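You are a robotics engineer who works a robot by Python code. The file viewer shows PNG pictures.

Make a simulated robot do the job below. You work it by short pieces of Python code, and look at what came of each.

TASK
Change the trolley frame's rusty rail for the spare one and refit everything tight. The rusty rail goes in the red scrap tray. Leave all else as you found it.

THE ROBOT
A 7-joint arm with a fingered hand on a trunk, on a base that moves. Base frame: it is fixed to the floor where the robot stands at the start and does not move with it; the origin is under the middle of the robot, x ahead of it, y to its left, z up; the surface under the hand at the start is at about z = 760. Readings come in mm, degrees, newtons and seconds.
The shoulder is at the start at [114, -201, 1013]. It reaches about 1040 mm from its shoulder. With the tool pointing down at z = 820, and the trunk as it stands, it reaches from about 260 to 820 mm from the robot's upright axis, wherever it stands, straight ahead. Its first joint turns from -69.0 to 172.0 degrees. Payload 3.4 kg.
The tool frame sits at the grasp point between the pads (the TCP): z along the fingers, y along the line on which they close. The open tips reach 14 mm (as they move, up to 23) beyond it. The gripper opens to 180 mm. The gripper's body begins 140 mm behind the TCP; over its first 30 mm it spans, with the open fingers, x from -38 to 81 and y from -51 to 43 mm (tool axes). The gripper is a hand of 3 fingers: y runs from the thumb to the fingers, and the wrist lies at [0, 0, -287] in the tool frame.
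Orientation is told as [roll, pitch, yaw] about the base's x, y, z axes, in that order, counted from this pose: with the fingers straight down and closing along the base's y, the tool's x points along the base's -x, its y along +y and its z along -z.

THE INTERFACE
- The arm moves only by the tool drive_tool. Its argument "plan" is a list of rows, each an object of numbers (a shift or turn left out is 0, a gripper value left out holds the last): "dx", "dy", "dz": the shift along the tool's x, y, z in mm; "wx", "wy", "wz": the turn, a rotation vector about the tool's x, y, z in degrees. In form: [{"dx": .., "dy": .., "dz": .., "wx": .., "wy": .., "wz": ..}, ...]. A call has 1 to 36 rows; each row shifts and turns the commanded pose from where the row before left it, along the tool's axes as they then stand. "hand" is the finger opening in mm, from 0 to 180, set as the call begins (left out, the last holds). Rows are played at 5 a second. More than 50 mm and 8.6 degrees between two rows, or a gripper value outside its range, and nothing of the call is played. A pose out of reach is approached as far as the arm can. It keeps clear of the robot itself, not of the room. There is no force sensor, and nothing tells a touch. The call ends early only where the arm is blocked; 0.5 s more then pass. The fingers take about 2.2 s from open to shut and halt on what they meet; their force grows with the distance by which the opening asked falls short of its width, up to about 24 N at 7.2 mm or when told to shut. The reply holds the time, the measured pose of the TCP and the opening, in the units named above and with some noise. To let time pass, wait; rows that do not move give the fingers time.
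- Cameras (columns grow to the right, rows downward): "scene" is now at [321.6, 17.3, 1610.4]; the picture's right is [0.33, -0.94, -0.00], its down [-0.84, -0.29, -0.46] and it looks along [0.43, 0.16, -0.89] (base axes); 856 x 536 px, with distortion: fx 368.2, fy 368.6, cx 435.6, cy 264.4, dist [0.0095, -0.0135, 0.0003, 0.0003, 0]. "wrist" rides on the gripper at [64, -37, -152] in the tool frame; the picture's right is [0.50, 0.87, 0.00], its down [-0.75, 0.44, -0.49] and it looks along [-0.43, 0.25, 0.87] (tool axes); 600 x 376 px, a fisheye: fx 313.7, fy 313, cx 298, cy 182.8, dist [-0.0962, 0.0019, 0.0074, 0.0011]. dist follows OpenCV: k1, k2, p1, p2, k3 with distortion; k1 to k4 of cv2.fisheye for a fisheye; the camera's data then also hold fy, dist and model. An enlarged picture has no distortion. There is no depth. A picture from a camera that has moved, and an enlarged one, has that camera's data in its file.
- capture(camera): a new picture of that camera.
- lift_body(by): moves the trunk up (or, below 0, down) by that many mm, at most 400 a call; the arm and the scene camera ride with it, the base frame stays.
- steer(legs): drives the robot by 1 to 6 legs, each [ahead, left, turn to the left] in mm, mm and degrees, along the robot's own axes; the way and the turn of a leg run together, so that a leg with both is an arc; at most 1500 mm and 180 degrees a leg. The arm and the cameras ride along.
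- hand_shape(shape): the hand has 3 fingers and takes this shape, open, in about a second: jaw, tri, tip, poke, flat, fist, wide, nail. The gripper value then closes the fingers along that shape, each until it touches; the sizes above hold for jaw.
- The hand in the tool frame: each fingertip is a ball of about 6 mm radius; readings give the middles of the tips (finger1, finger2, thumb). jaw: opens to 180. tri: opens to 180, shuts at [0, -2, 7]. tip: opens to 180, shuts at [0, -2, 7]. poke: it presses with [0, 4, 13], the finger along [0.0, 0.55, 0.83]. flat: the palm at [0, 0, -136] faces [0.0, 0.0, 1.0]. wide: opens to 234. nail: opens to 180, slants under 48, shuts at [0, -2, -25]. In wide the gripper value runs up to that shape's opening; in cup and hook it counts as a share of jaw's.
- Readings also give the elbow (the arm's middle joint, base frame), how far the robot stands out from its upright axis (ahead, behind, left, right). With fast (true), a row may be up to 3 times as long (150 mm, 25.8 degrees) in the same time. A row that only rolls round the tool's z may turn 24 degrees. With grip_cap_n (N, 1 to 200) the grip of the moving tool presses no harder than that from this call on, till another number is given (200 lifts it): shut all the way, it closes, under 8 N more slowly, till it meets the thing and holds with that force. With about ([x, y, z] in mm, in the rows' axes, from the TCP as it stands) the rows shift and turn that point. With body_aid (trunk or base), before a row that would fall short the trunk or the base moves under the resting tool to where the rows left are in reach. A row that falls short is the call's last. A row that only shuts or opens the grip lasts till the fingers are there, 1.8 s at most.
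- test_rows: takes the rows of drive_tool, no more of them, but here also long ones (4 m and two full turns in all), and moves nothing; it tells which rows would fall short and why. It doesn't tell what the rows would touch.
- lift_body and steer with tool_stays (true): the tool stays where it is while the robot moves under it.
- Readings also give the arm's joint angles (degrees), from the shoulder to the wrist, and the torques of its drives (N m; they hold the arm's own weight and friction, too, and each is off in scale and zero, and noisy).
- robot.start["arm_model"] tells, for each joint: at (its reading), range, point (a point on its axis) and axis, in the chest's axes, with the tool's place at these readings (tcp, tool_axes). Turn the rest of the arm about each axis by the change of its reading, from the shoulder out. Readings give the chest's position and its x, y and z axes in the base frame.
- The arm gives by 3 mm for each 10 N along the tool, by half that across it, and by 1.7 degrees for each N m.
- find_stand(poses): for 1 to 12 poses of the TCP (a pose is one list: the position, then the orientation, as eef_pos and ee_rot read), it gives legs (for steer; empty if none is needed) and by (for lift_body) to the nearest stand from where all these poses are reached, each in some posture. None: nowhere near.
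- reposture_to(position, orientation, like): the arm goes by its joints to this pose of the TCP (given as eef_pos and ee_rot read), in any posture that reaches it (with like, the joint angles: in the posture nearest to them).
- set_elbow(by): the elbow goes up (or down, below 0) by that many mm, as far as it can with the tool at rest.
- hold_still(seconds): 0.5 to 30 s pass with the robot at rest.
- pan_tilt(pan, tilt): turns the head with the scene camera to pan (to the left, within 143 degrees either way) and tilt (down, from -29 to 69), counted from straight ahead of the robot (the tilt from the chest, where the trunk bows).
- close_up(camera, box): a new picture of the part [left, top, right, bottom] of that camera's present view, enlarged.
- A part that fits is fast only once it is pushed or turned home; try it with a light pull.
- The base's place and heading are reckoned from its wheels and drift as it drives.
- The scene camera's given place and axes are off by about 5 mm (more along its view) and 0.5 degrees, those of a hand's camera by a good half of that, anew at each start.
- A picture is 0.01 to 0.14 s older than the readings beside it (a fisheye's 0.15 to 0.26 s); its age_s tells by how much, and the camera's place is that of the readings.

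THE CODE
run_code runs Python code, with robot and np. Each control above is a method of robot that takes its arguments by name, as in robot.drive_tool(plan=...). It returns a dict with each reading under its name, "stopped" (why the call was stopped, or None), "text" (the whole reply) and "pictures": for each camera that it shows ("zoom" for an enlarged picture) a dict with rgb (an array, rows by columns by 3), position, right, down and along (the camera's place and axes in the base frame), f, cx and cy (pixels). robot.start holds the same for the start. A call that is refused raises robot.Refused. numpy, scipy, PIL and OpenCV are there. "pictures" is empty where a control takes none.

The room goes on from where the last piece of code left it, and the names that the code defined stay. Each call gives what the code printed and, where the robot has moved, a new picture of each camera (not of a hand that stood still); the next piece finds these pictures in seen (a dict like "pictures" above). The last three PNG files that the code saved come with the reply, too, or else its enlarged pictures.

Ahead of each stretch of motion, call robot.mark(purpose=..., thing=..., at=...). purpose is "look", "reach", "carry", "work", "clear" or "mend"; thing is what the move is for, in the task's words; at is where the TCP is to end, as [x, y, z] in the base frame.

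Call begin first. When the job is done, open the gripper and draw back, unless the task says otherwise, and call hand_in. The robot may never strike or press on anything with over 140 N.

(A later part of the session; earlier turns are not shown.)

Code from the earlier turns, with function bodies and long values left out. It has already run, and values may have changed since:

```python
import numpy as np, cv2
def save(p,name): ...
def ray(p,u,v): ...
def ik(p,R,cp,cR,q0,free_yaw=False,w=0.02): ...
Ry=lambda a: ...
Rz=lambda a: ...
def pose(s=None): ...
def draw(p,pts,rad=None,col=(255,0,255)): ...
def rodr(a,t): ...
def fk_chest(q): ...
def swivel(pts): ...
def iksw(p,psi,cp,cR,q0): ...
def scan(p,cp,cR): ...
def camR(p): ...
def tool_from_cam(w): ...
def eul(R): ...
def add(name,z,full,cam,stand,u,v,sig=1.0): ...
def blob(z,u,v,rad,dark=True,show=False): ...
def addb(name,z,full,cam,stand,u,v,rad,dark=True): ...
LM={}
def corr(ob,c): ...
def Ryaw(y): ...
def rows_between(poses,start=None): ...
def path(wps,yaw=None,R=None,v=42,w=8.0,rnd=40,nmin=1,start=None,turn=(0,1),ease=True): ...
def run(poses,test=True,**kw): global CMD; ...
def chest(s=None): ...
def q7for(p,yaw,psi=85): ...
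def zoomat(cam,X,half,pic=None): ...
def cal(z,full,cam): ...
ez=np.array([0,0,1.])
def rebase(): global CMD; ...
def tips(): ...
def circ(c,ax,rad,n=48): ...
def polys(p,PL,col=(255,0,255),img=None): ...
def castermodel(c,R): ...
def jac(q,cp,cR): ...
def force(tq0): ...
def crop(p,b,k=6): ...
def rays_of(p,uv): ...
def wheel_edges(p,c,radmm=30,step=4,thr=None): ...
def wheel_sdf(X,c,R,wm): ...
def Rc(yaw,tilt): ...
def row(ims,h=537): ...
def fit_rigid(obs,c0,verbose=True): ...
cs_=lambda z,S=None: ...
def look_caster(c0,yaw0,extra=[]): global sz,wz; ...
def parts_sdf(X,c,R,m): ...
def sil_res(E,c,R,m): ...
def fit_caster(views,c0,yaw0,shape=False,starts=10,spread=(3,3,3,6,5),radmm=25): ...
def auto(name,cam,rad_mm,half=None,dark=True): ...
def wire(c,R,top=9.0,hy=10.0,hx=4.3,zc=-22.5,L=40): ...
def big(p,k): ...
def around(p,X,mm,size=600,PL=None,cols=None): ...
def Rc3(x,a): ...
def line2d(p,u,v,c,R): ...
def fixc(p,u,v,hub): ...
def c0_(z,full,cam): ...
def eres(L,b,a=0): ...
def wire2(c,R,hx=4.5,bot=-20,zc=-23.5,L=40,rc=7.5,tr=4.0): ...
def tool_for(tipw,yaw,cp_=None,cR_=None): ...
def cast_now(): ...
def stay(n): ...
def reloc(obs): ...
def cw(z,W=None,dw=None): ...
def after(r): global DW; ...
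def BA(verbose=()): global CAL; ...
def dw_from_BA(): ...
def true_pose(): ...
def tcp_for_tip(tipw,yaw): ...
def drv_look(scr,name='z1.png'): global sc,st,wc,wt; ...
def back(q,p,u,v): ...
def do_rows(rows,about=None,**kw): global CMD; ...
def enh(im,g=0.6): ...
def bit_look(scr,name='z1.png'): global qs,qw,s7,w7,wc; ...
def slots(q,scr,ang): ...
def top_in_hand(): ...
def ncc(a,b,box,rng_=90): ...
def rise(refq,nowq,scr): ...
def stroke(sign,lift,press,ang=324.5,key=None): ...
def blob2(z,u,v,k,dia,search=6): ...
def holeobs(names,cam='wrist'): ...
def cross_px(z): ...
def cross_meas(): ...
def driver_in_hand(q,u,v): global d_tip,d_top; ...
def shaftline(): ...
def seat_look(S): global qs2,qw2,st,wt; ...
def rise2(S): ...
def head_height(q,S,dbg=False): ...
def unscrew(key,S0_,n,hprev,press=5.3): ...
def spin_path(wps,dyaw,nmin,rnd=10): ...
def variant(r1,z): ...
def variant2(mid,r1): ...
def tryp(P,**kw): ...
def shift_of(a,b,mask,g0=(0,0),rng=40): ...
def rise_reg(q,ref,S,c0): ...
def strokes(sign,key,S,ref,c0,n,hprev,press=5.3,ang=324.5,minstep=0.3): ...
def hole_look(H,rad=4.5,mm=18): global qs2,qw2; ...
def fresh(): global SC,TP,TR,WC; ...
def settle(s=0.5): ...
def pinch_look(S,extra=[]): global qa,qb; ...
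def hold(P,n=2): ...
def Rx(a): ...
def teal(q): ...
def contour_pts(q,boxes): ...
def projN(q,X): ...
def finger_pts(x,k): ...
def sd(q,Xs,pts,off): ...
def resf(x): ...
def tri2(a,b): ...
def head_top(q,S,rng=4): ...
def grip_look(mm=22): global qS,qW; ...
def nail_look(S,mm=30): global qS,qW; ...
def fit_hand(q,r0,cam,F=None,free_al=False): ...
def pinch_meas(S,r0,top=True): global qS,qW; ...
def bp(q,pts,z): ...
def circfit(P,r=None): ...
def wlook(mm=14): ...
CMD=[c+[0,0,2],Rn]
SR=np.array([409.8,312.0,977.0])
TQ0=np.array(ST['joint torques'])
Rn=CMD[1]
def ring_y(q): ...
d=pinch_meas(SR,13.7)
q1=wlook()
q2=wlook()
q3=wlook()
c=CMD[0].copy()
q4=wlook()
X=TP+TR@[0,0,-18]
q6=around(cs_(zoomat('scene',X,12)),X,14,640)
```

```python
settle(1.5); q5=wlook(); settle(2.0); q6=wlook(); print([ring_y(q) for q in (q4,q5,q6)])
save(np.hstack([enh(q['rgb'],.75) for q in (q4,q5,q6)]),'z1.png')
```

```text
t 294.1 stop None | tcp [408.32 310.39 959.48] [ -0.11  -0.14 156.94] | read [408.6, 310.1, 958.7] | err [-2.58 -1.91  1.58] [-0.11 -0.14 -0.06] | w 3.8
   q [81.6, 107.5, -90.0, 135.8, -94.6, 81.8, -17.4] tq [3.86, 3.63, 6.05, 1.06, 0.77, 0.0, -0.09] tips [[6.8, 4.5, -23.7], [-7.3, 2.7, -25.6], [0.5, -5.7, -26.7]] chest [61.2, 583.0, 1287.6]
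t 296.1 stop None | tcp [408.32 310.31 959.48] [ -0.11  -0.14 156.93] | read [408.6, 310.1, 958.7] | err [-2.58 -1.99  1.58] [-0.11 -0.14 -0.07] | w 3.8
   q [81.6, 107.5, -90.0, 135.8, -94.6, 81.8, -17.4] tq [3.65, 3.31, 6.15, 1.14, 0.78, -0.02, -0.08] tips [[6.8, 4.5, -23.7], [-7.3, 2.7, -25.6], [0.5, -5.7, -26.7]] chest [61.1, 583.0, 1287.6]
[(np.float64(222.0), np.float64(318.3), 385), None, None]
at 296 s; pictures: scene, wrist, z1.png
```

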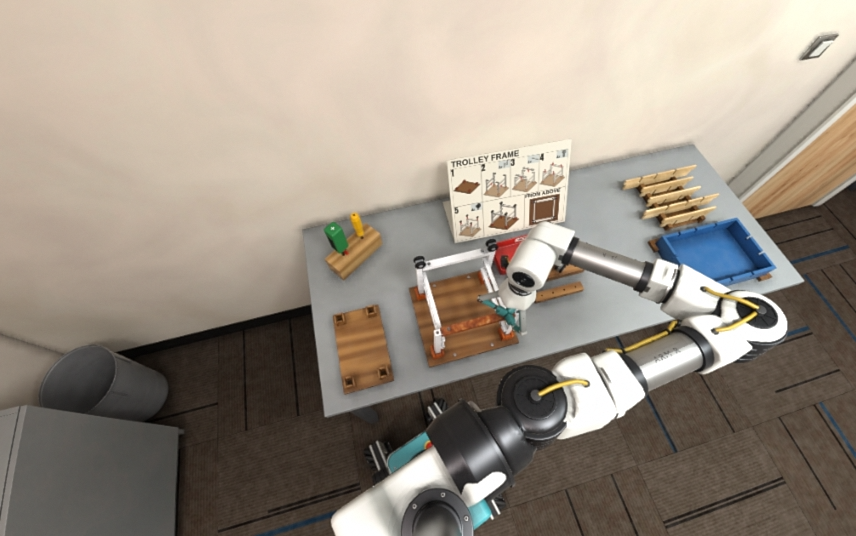

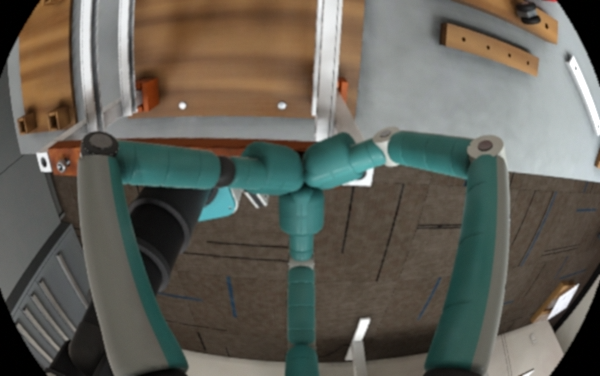

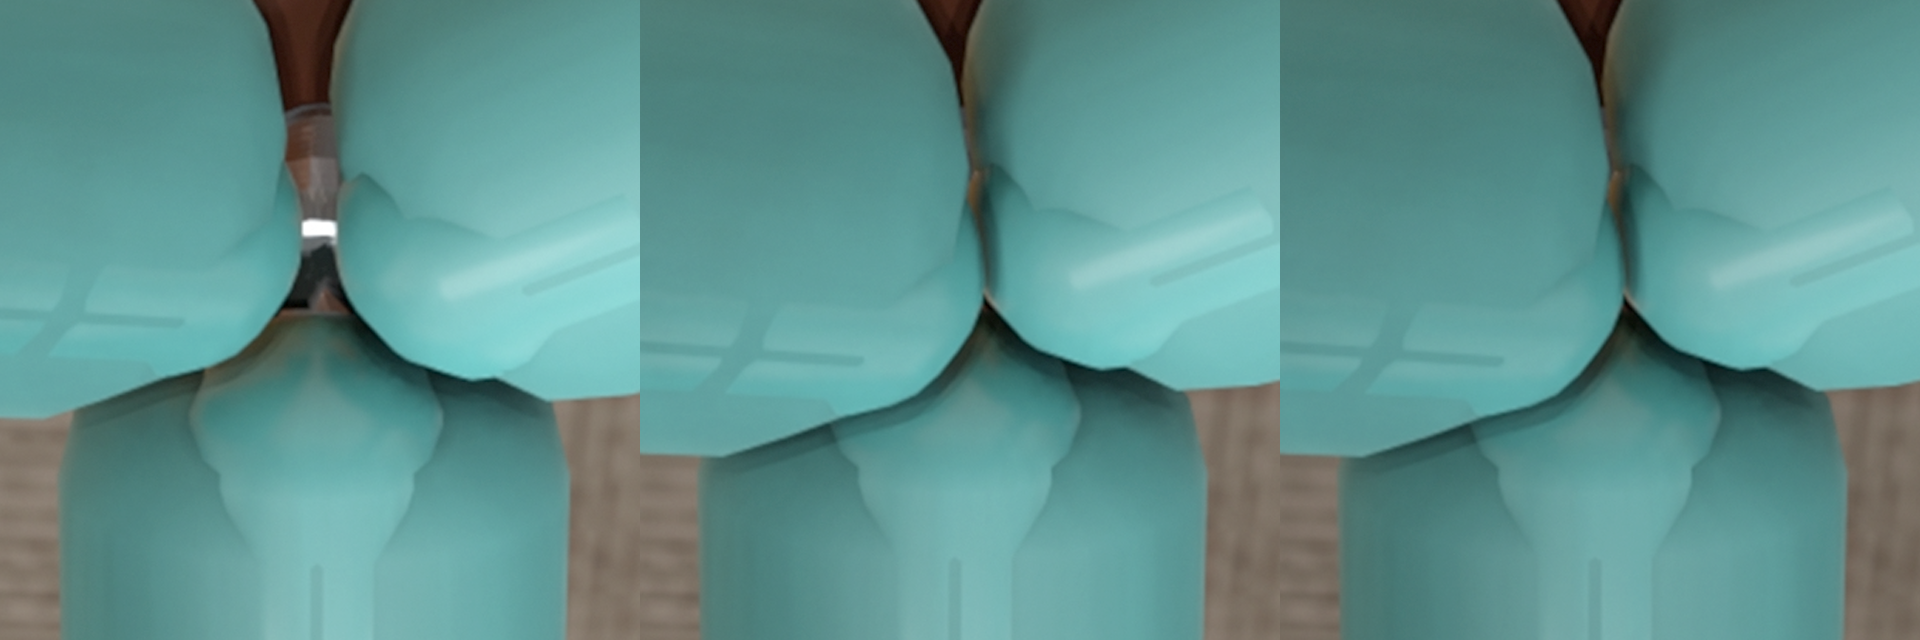

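```python
robot.mark(purpose='mend',thing='right screw',at=list(CMD[0]))
r=run(stay(4),hand=6,grip_cap_n=200); settle(); q1=wlook(); print(ring_y(q1),force(TQ0))
X=TP+TR@[0,0,-18]; q6=around(cs_(zoomat('scene',X,12)),X,14,640)
save(np.hstack([enh(q['rgb'],.75) for q in (q4,q1,q6)]),'z1.png')
```

```text
t 297.2 stop None | tcp [408.23 310.12 959.48] [ -0.12  -0.14 156.93] | read [408.6, 309.9, 958.7] | err [-2.67 -2.18  1.58] [-0.12 -0.14 -0.07] | w 5.3
   q [81.6, 107.5, -90.0, 135.8, -94.6, 81.8, -17.4] tq [3.86, 3.3, 6.21, 1.32, 0.8, -0.14, -0.08] tips [[8.1, 4.8, -24.8], [-7.3, 4.9, -24.6], [0.4, -9.6, -23.5]] chest [61.1, 582.9, 1287.6]
t 297.7 stop None | tcp [408.22 310.14 959.48] [ -0.12  -0.14 156.92] | read [408.5, 309.9, 958.6] | err [-2.68 -2.16  1.58] [-0.12 -0.14 -0.08] | w 6.4
   q [81.6, 107.5, -90.0, 135.8, -94.6, 81.8, -17.4] tq [3.99, 3.0, 6.19, 1.25, 0.85, -0.14, -0.1] tips [[8.1, 4.8, -24.8], [-7.3, 4.9, -24.6], [0.7, -10.1, -25.3]] chest [61.1, 582.9, 1287.6]
(np.float64(188.0), np.float64(322.9), 1219) [ 0.02  0.32 -0.91]
at 298 s; pictures: scene, wrist, z1.png
```

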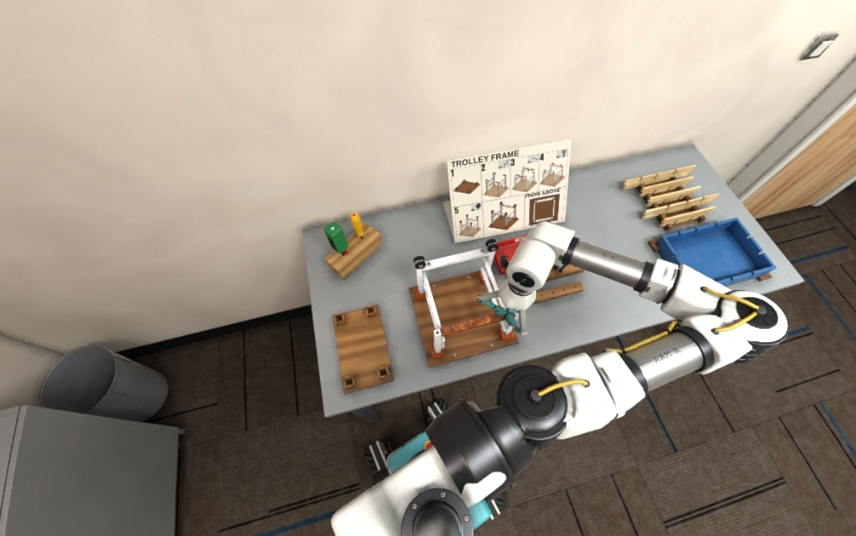

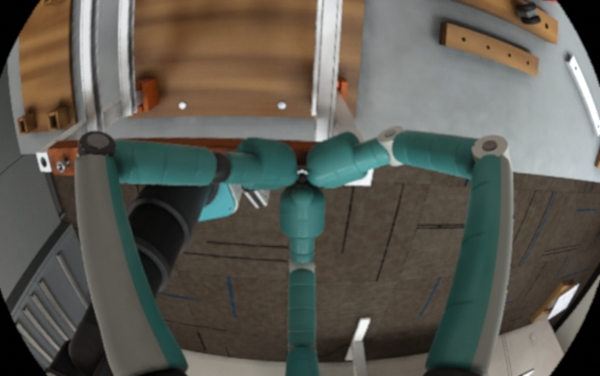

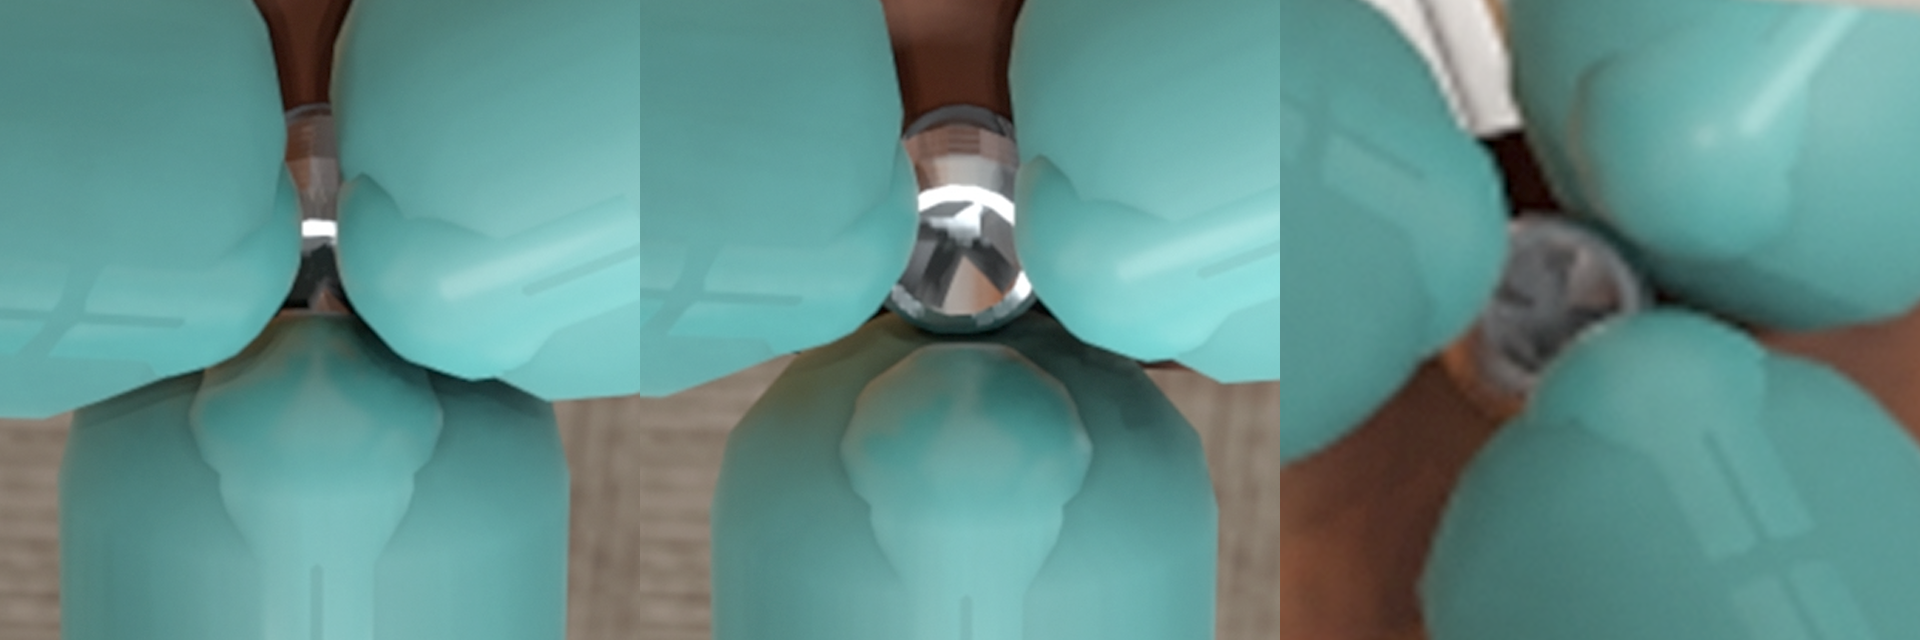

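```python
c=np.array([410.7,312.5,951.5])
robot.mark(purpose='mend',thing='right screw',at=list(c))
r=run([(c+[0.2,0,6],Rn),(c+[0,0,4],Rn),(c+[0,0,1.5],Rn)]+[(c,Rn)]*3,hand=14); print(force(TQ0))
d=pinch_meas(SR,13.2); q1=wlook()
if -4.5<d[2]<-1.2 and np.linalg.norm(d[:2])<1.2:
    r=run(stay(4),hand=7); print(force(TQ0)); q2=wlook()
    r=do_rows([dict(dz=-1.2,wz=-6),dict(dz=-1.2,wz=-10),dict(dz=-1.2,wz=-6),dict(dz=0),dict(dz=0),dict(dz=0)]); after(r); print(force(TQ0)); q3=wlook(); print([ring_y(q) for q in (q1,q2,q3)])
    save(np.hstack([enh(q['rgb'],.75) for q in (q1,q2,q3)]),'z2.png')
```

```text
t 299.3 stop None | tcp [407.81 311.39 952.82] [ -0.26  -0.08 156.86] | read [407.8, 310.5, 952.9] | err [-2.89 -1.11  1.32] [-0.26 -0.08 -0.14] | w 14.9
   q [81.1, 107.5, -90.6, 135.7, -95.3, 80.9, -17.4] tq [3.18, 3.99, 5.13, 1.26, 0.68, 0.13, -0.11] tips [[11.5, 7.4, -25.2], [-12.9, 6.5, -25.1], [-0.6, -12.7, -24.9]] chest [61.0, 583.1, 1287.6]
[-0.71 -0.36 -3.83]
fit [ 0.11 -2.72 13.38 72.99] [-0.97 -0.42 13.21 73.  ] | balls [409.3  311.35 975.29] 0.01 | top [409.4  311.65 977.09] 0.05 | balls-top [-0.11 -0.3  -1.8 ]
t 300.9 stop None | tcp [408.21 310.76 954.03] [ -0.13  -0.11 156.89] | read [406.8, 311.8, 954.1] | err [-2.49 -1.74  2.53] [-0.13 -0.11 -0.11] | w 8.8
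   q [81.1, 107.5, -90.5, 135.7, -95.2, 81.0, -17.4] tq [2.56, 3.86, 4.78, 1.04, 0.47, 0.03, -0.07] tips [[7.0, 4.0, -27.0], [-6.5, 4.3, -26.4], [0.0, -6.8, -28.8]] chest [60.7, 583.4, 1287.6]
[-0.28 -0.27 -6.02]
t 302.7 stop None | tcp [410.37 311.06 956.26] [ -0.26  -0.29 178.93] | read [407.4, 310.2, 957.3] | err [-0.33 -1.44  1.16] [-0.26 -0.29 -0.07] | w 7.1
   q [82.3, 107.4, -91.3, 135.5, -95.0, 81.6, -39.6] tq [3.91, 2.6, 5.79, 1.53, 0.61, -0.08, -0.05] tips [[8.0, 5.2, -24.3], [-7.5, 3.4, -26.4], [-0.2, -9.1, -26.2]] chest [59.9, 582.7, 1289.8]
[ 0.1   0.06 -2.72]
[(np.float64(246.0), np.float64(318.9), 2394), None, (np.float64(208.3), np.float64(329.5), 830)]
at 303 s; pictures: scene, wrist, z1.png, z2.png
```

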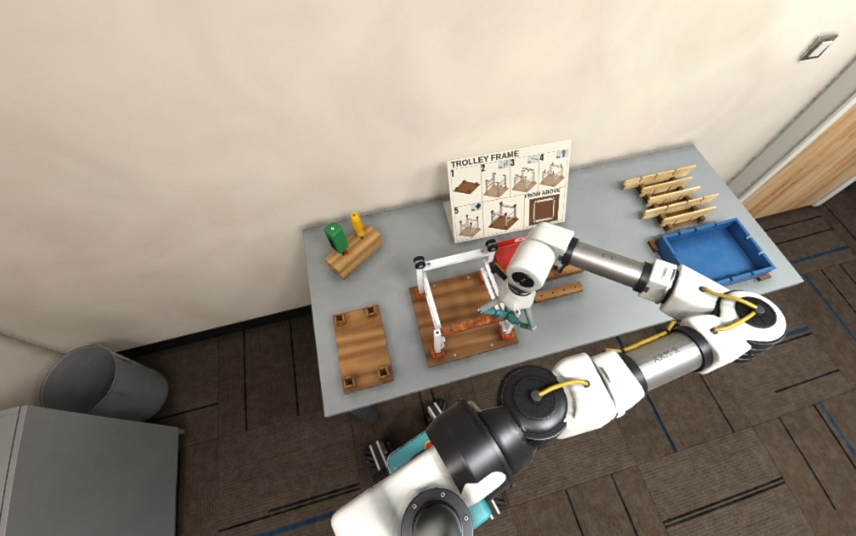

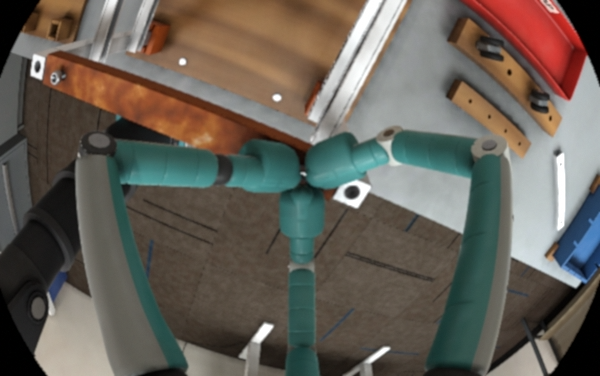

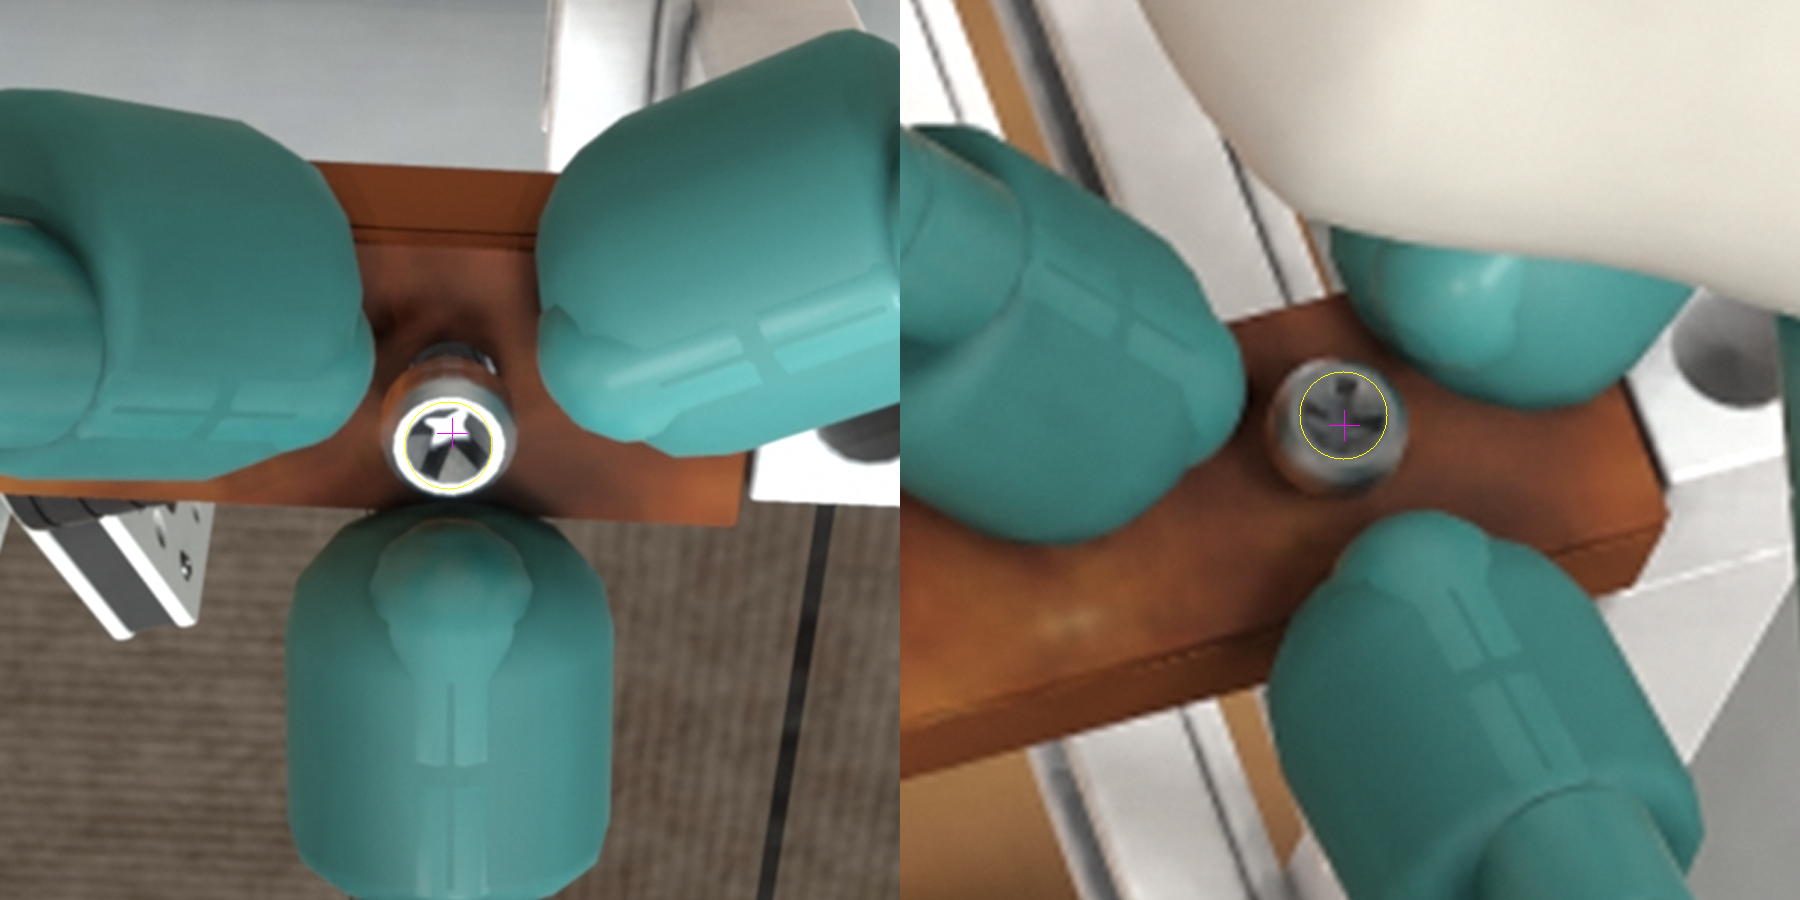

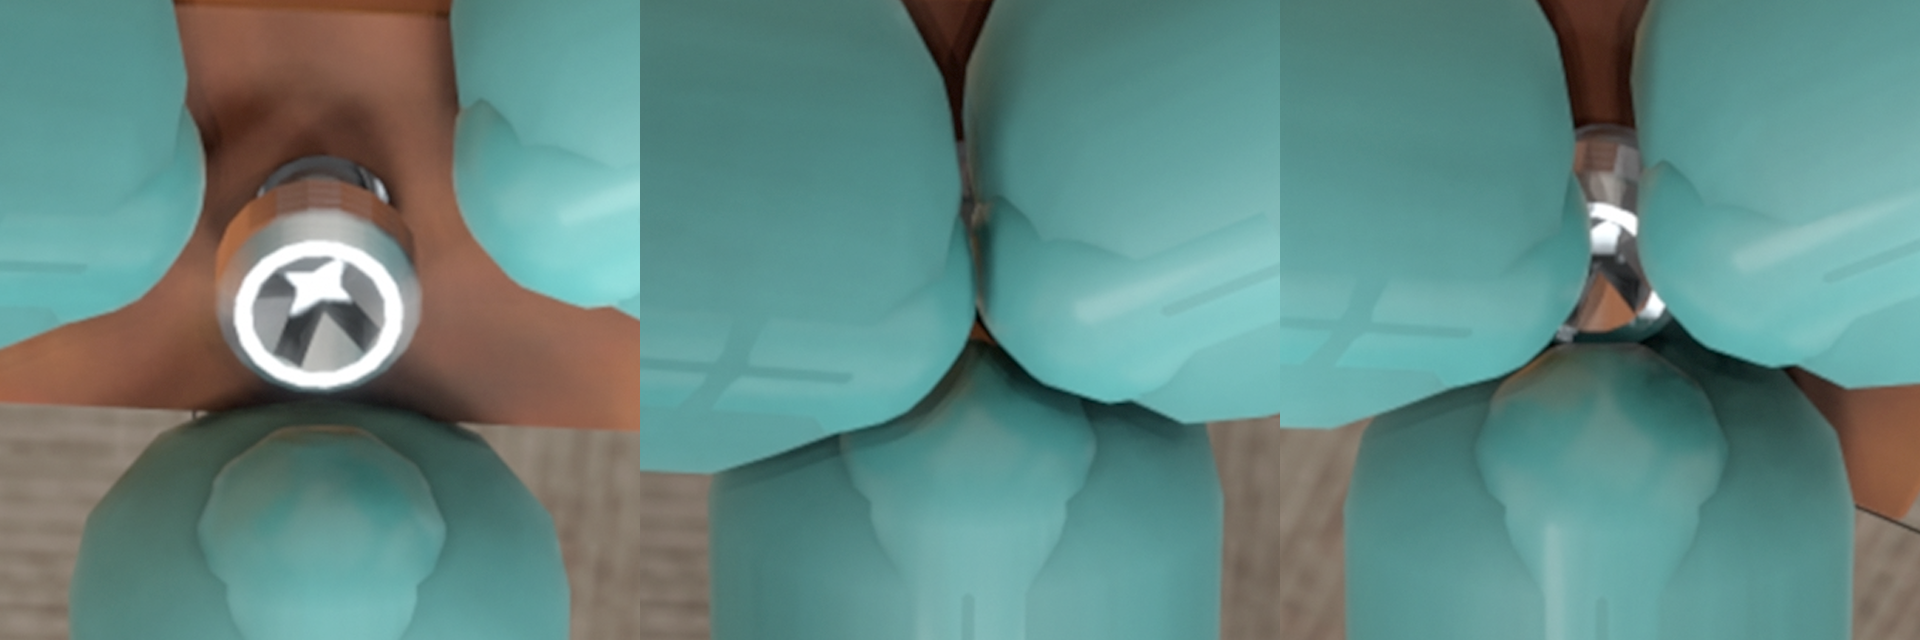

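```python
Rn=CMD[1]; c=np.array([410.6,312.7,951.4])
robot.mark(purpose='mend',thing='right screw',at=list(c))
r=run([(c+[0,0,4],Rn),(c+[0,0,3.5],Rn),(c+[0,0,1.5],Rn)]+[(c,Rn)]*3,hand=14); print(force(TQ0))
d=pinch_meas(SR,13.2); q1=wlook()
if -4.5<d[2]<-1.2 and np.linalg.norm(d[:2])<1.2:
    r=run(stay(3),hand=0,grip_cap_n=2); settle(1.0); print(force(TQ0)); q2=wlook(); print([ring_y(q) for q in (q1,q2)])
    save(np.hstack([enh(q['rgb'],.75) for q in (q1,q2)]),'z2.png')
```

```text
t 304.8 stop None | tcp [408.36 311.92 951.99] [ -0.2   -0.19 178.99] | read [407.4, 310.4, 952.8] | err [-2.24 -0.78  0.59] [-0.2  -0.19 -0.01] | w 13.7
   q [82.0, 107.3, -91.7, 135.5, -95.4, 81.1, -39.5] tq [3.56, 3.38, 5.83, 0.99, 0.69, -0.28, -0.12] tips [[10.4, 5.9, -24.8], [-10.9, 6.6, -25.4], [-0.5, -12.7, -26.0]] chest [59.8, 582.7, 1289.8]
[ 0.44  0.53 -2.87]
fit [ 0.01 -2.59 12.84 75.32] [-0.55  0.56 12.61 72.99] | balls [409.19 311.89 973.66] 0.35 | top [409.95 311.65 975.54] 0.31 | balls-top [-0.76  0.24 -1.87]
t 305.6 stop None | tcp [408.41 312.04 951.91] [ -0.2   -0.21 178.98] | read [407.5, 310.5, 952.8] | err [-2.19 -0.66  0.51] [-0.2  -0.21 -0.02] | w 7.3
   q [82.0, 107.3, -91.7, 135.5, -95.4, 81.1, -39.5] tq [3.2, 2.75, 5.63, 1.07, 0.51, -0.1, -0.02] tips [[7.4, 5.4, -24.2], [-7.2, 5.1, -24.7], [0.1, -10.0, -25.6]] chest [59.8, 582.8, 1289.7]
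t 306.6 stop None | tcp [408.45 312.03 951.85] [ -0.16  -0.23 178.99] | read [407.5, 310.5, 952.8] | err [-2.15 -0.67  0.45] [-0.16 -0.23 -0.01] | w 7.3
   q [82.0, 107.2, -91.7, 135.5, -95.4, 81.1, -39.4] tq [3.62, 3.08, 5.73, 1.17, 0.66, -0.06, -0.07] tips [[7.4, 5.4, -24.2], [-7.2, 5.1, -24.7], [-0.2, -9.3, -26.3]] chest [59.8, 582.9, 1289.8]
[ 0.01 -0.03 -2.67]
[(np.float64(240.0), np.float64(324.9), 2416), (np.float64(240.0), np.float64(322.8), 2487)]
at 307 s; pictures: scene, wrist, z1.png, z2.png
```

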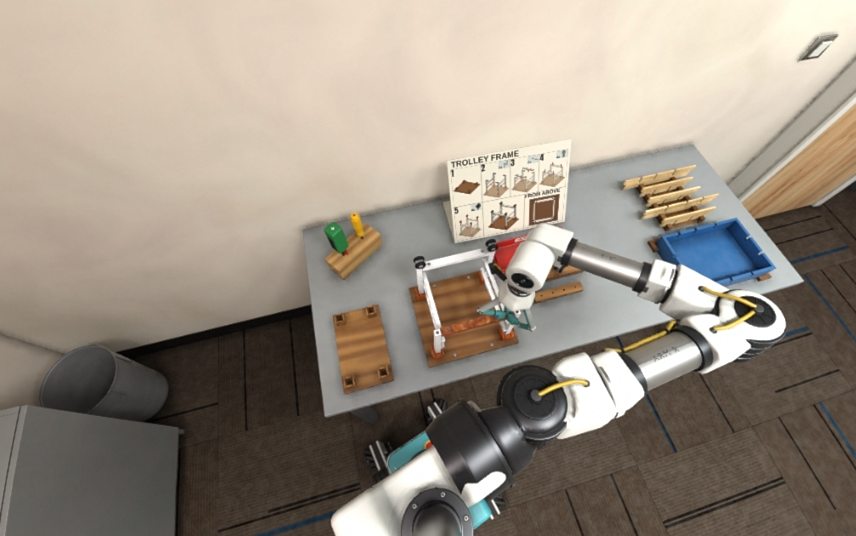

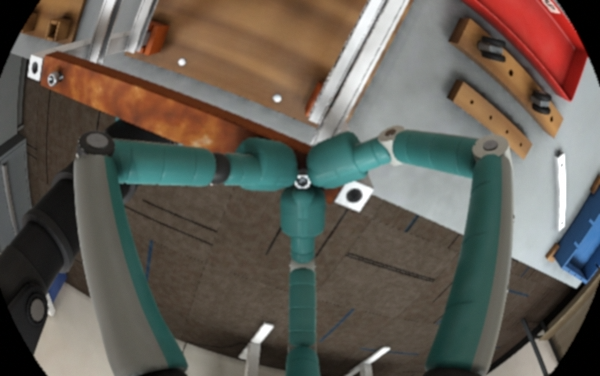

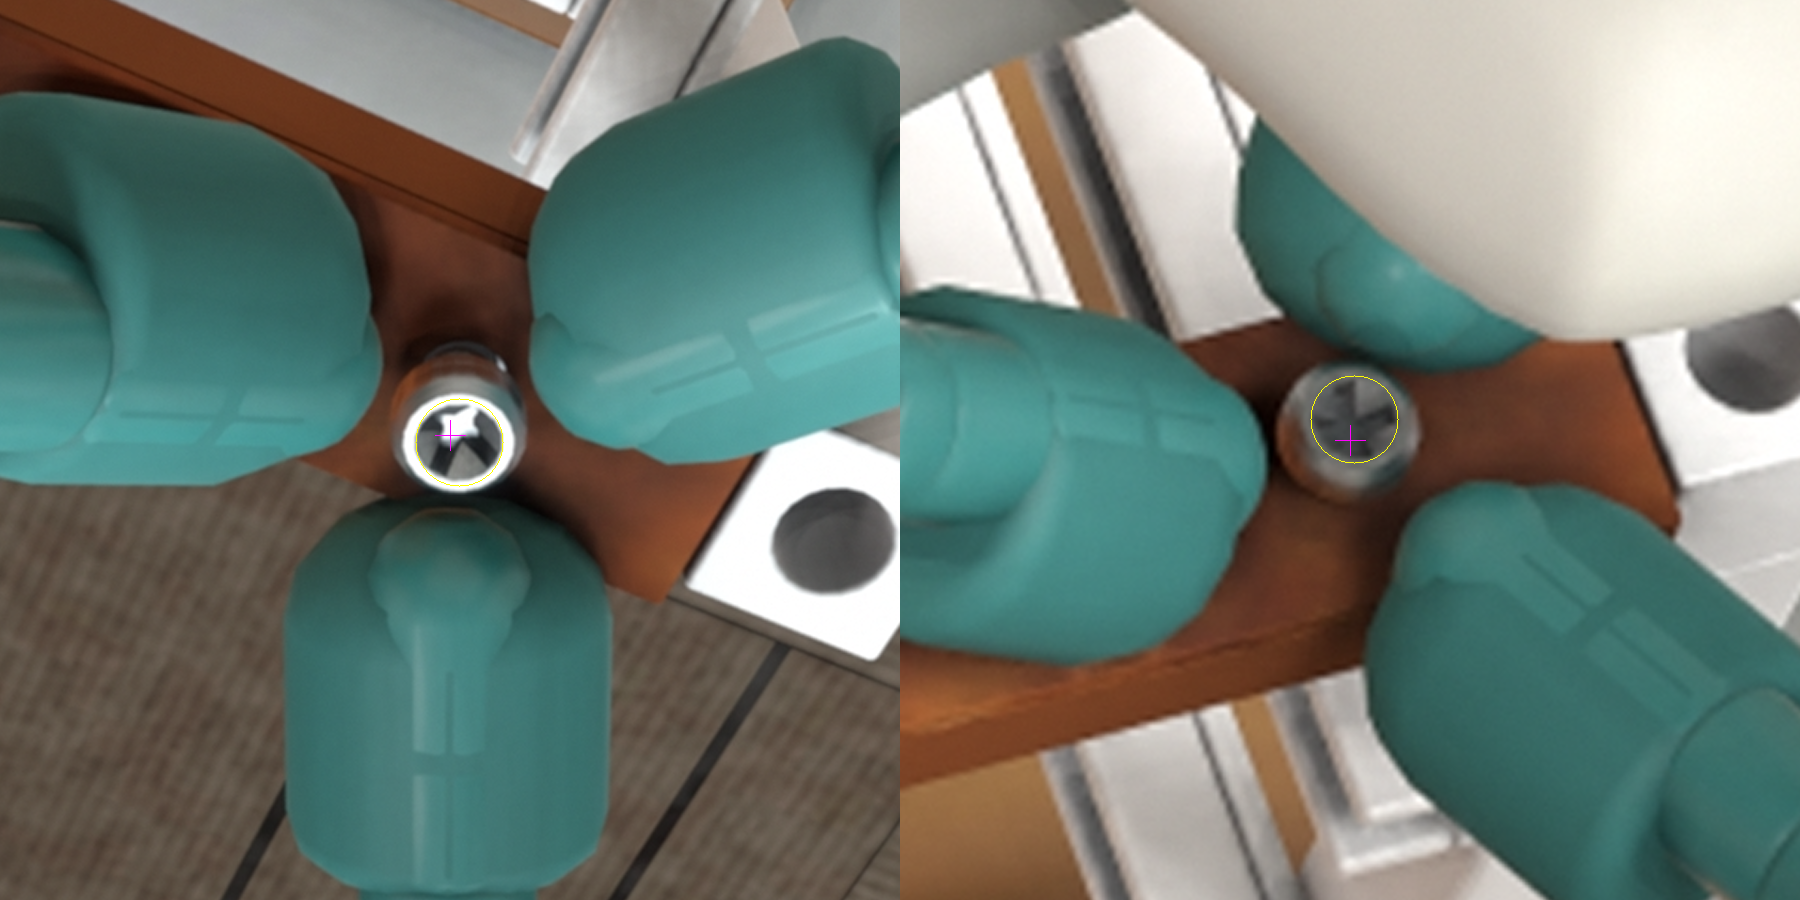

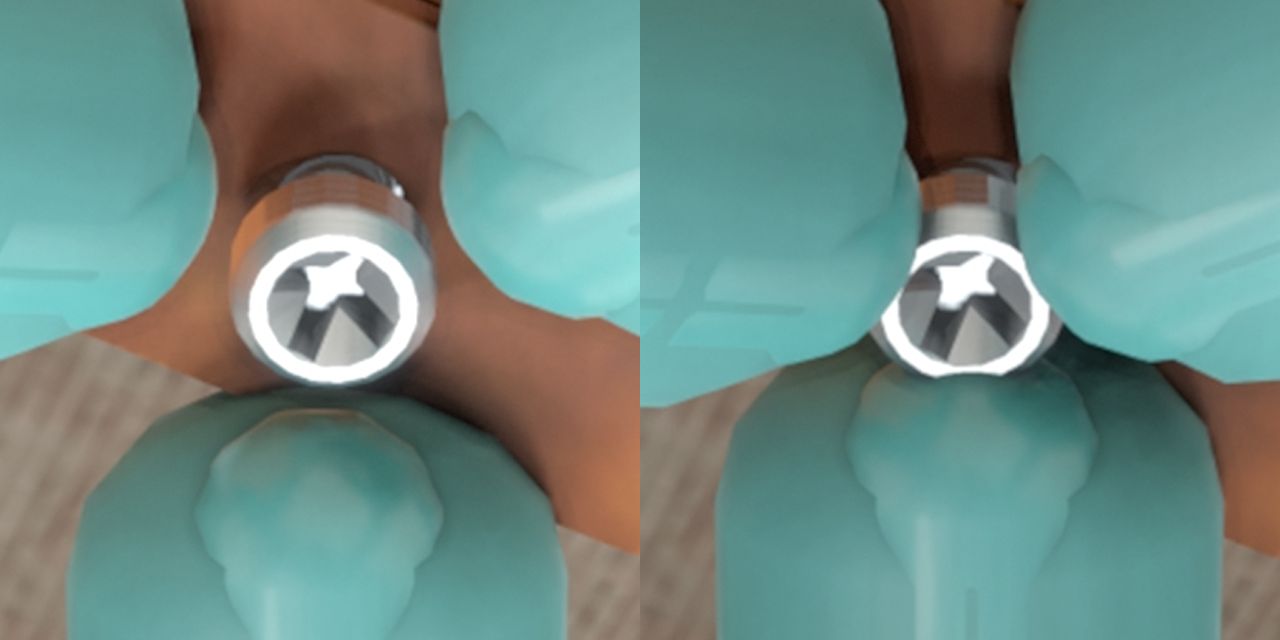

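```python
robot.mark(purpose='carry',thing='right screw',at=list(CMD[0]+[0,0,5]))
r=do_rows([dict(dz=-1.2,wz=-3),dict(dz=-1.3,wz=-5),dict(dz=-1.3,wz=-5),dict(dz=-1.2,wz=-3),dict(dz=0),dict(dz=0),dict(dz=0)]); after(r); print(force(TQ0)); q3=wlook(); settle(1.5); q4=wlook(); print([ring_y(q) for q in (q2,q3,q4)])
save(np.hstack([enh(q['rgb'],.75) for q in (q2,q3,q4)]),'z2.png')
```

```text
t 308.1 stop None | tcp [407.81 310.29 956.37] [   0.15   -0.07 -165.07] | read [408.1, 311.2, 956.5] | err [-2.79 -2.41 -0.03] [ 0.15 -0.07 -0.07] | w 6.6
   q [80.8, 107.2, -90.1, 135.9, -95.3, 81.4, -54.8] tq [3.69, 3.84, 6.05, 0.95, 0.92, -0.22, -0.13] tips [[9.2, 5.0, -24.7], [-8.2, 3.1, -24.3], [-0.3, -9.8, -25.0]] chest [60.0, 582.6, 1289.7]
[ 0.02  0.55 -1.25]
t 309.6 stop None | tcp [407.87 310.27 956.25] [   0.13   -0.06 -165.12] | read [408.1, 311.1, 956.4] | err [-2.73 -2.43 -0.15] [ 0.13 -0.06 -0.12] | w 6.6
   q [80.8, 107.2, -90.1, 135.9, -95.2, 81.4, -54.8] tq [3.9, 3.38, 6.25, 1.33, 0.86, -0.19, -0.08] tips [[9.2, 5.0, -24.7], [-8.2, 3.1, -24.3], [-0.3, -9.8, -25.0]] chest [60.0, 582.6, 1289.7]
[(np.float64(240.0), np.float64(322.8), 2487), (np.float64(230.0), np.float64(322.9), 2265), (np.float64(229.0), np.float64(322.3), 2350)]
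at 310 s; pictures: scene, wrist, z2.png
```

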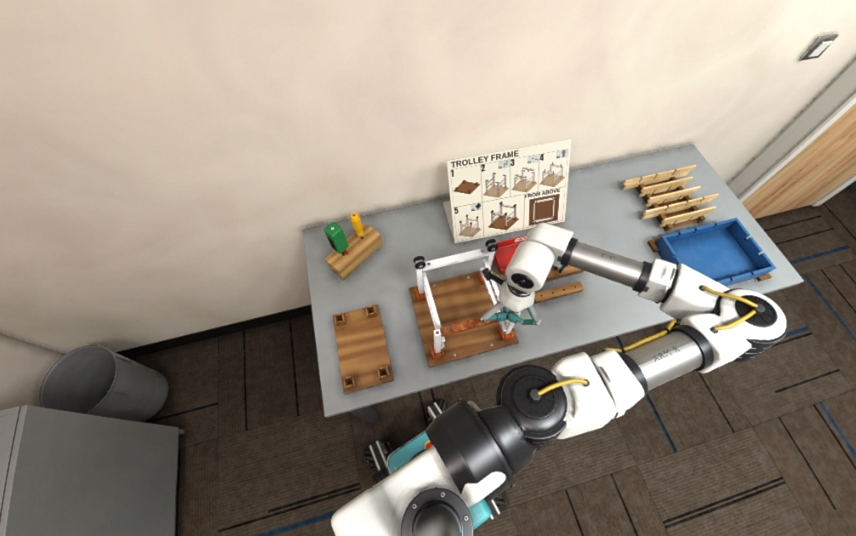

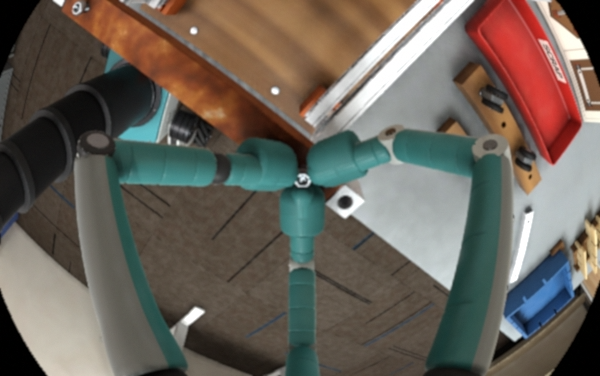

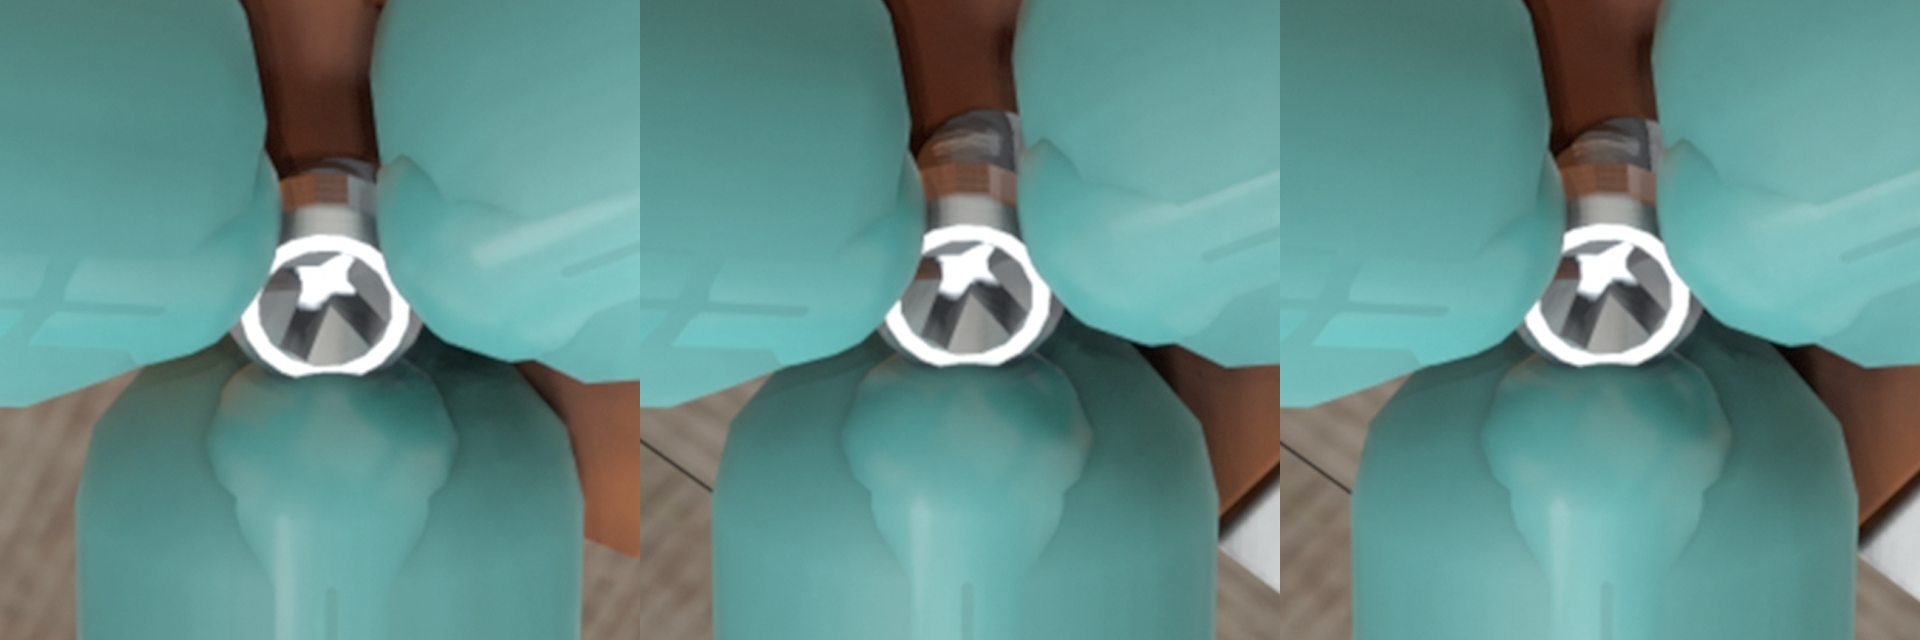

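```python
robot.mark(purpose='carry',thing='right screw',at=list(CMD[0]+[0,0,16]))
r=do_rows([dict(dx=.2,dy=.35,dz=-2,wz=4),dict(dx=.15,dy=.3,dz=-3,wz=8),dict(dz=-4,wz=8),dict(dz=-4,wz=8),dict(dz=-3,wz=6),dict(dz=0),dict(dz=0),dict(dz=0)]); after(r); print(force(TQ0))
X=TP+TR@[0,0,-14]; q5=around(cw(zoomat('wrist',X,44)),X,16,900); q6=around(cs_(zoomat('scene',X,12)),X,18,900)
save(np.hstack([enh(q['rgb'],.7) for q in (q5,q6)]),'z2.png'); print(ring_y(wlook()))
```

```text
t 311.3 stop None | tcp [407.9  310.59 972.59] [  0.31  -0.25 160.8 ] | read [409.1, 309.4, 973.1] | err [-3.18 -1.56  0.19] [ 0.31 -0.25 -0.2 ] | w 6.5
   q [81.4, 107.5, -86.9, 135.9, -92.5, 84.3, -21.3] tq [3.86, 2.73, 6.42, 0.94, 0.91, -0.07, -0.08] tips [[9.2, 5.0, -24.7], [-7.1, 4.5, -25.2], [-0.3, -9.8, -25.0]] chest [60.9, 582.2, 1287.8]
[-0.04  0.07  0.02]
(np.float64(227.0), np.float64(321.1), 2266)
at 311 s; pictures: scene, wrist, z2.png
```

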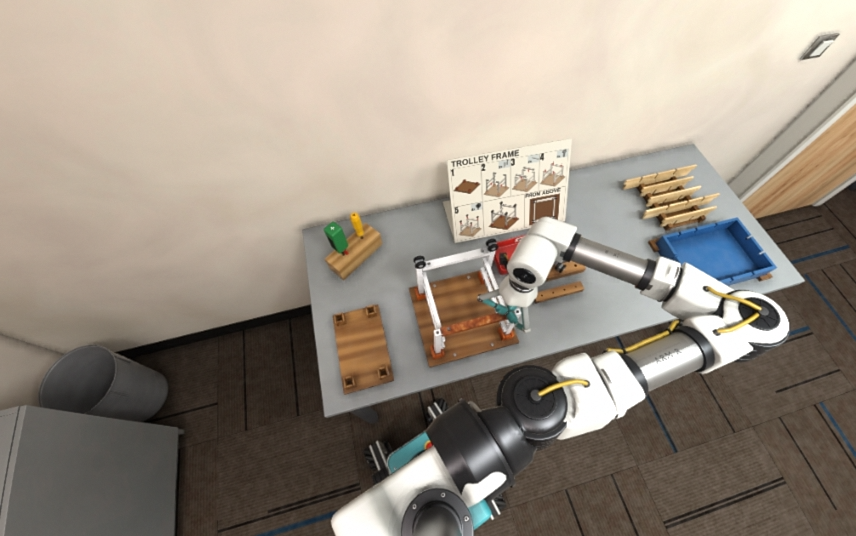

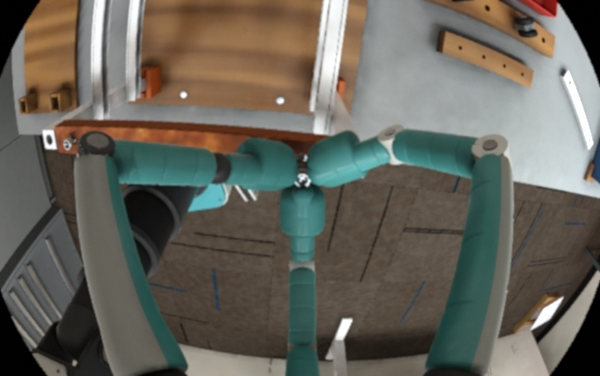

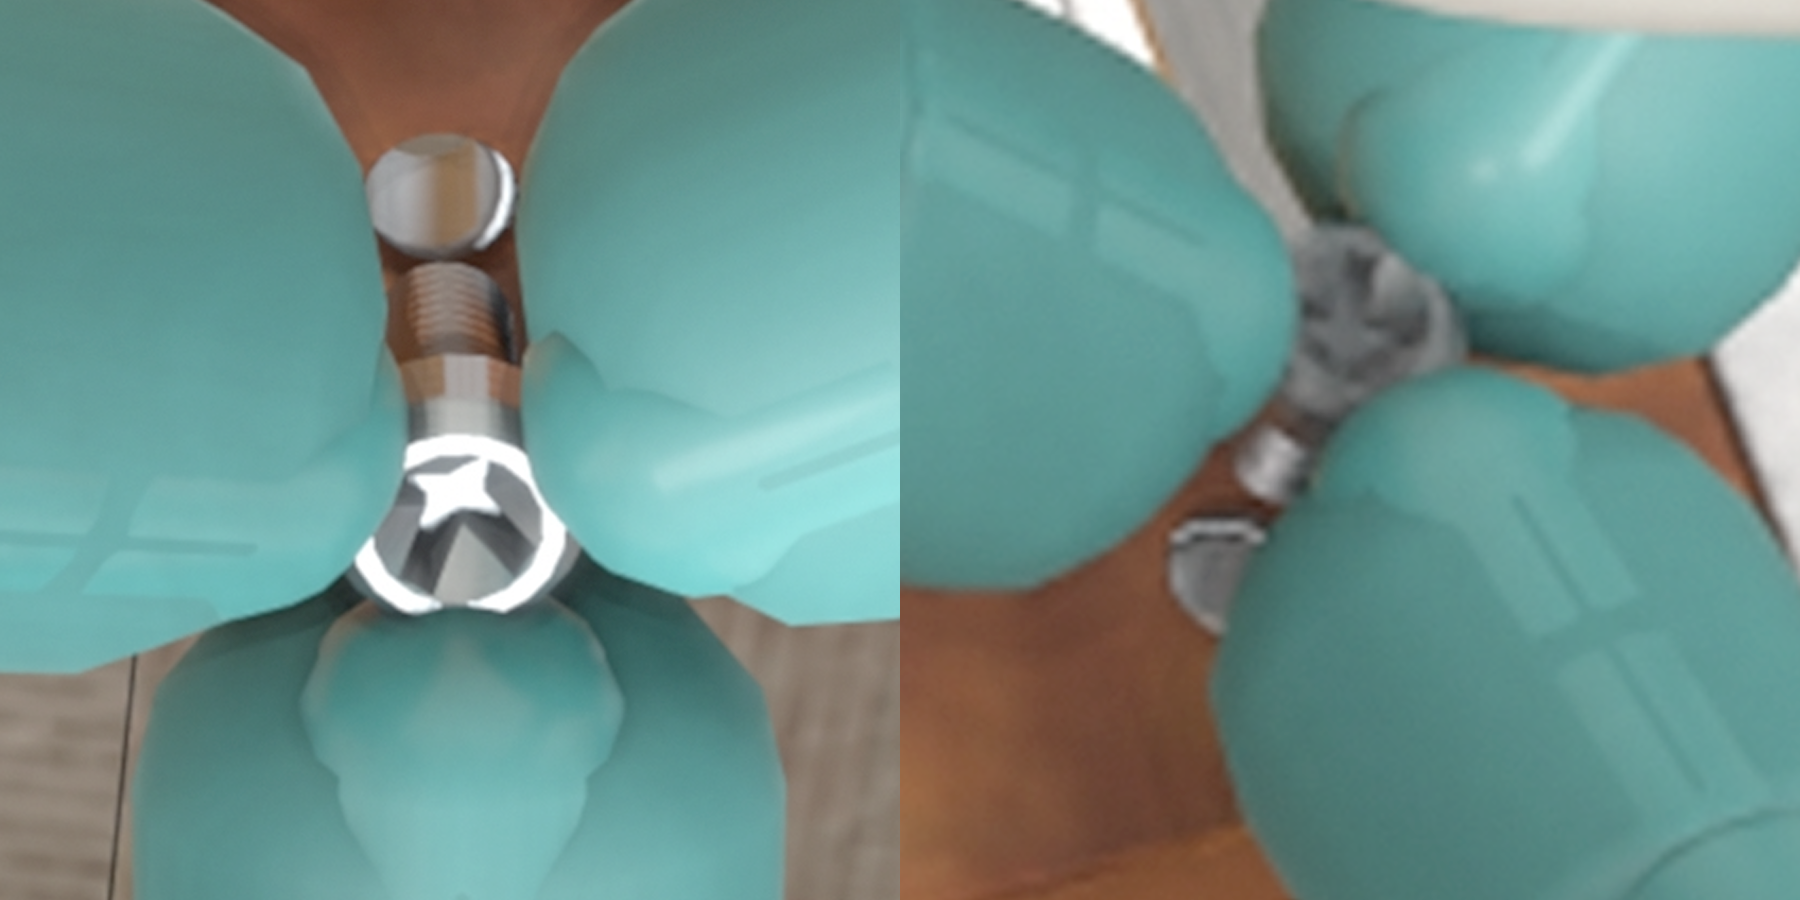

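```python
# screw in hand from both pictures
top=tri2(ray(q5,460,524),ray(q6,1368-900,322)); tip=tri2(ray(q5,452,312),ray(q6,1278-900,463)); print(top,tip,tip[0]-top[0],TR.T@(top[0]-TP),TR.T@(tip[0]-TP))
H=LM['s4'].copy(); T=np.array([H[0],H[1],870.])
robot.mark(purpose='carry',thing='right screw',at=[H[0],H[1],765])
P=path([CMD[0]+[0,-6,16],[470,150,980],T+[0,8,40],T],yaw=177,rnd=[14,80,30],v=34)
r=run(hold(P,2)); print(ring_y(wlook()))
ims=[]
for n in ('s4','s3','s2','s1'):
    q=around(cw(zoomat('wrist',LM[n],10)),LM[n],6,480); ims.append(polys(q,[circ(LM[n],ez,3)],img=enh(q['rgb'],.5))); o=q['position']-LM[n]; print(n,np.degrees(np.arctan2(np.hypot(*o[:2]),o[2])))
save(np.hstack(ims),'z1.png')
```

```text
(array([410.04, 310.85, 995.6 ]), [np.float64(0.05335987626086476), np.float64(0.05335987626085008)]) (array([410.17, 311.34, 979.79]), [np.float64(0.4416015729381209), np.float64(0.4416015729382439)]) [  0.13   0.49 -15.81] [  1.83  -0.82 -23.02] [ 1.86 -1.41 -7.21]
t 314.5 stop None | tcp [519.02   8.63 869.92] [  0.33  -0.   176.7 ] | read [517.4, 7.9, 870.5] | err [-3.17 -1.11 -0.08] [ 0.33 -0.   -0.3 ] | w 6.3
   q [84.4, 110.1, -106.3, 83.2, -85.6, 67.9, -93.7] tq [2.12, 3.65, 7.87, 0.03, 0.73, -0.26, -0.06] tips [[9.2, 5.0, -24.7], [-7.1, 4.5, -25.2], [-0.3, -9.8, -25.0]] chest [60.4, 581.5, 1290.3]
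(np.float64(221.0), np.float64(321.0), 1517)
s4 16.16006063862242
s3 14.90309298977374
s2 18.39188614217411
s1 24.238125634659255
at 314 s; pictures: scene, wrist, z1.png
```

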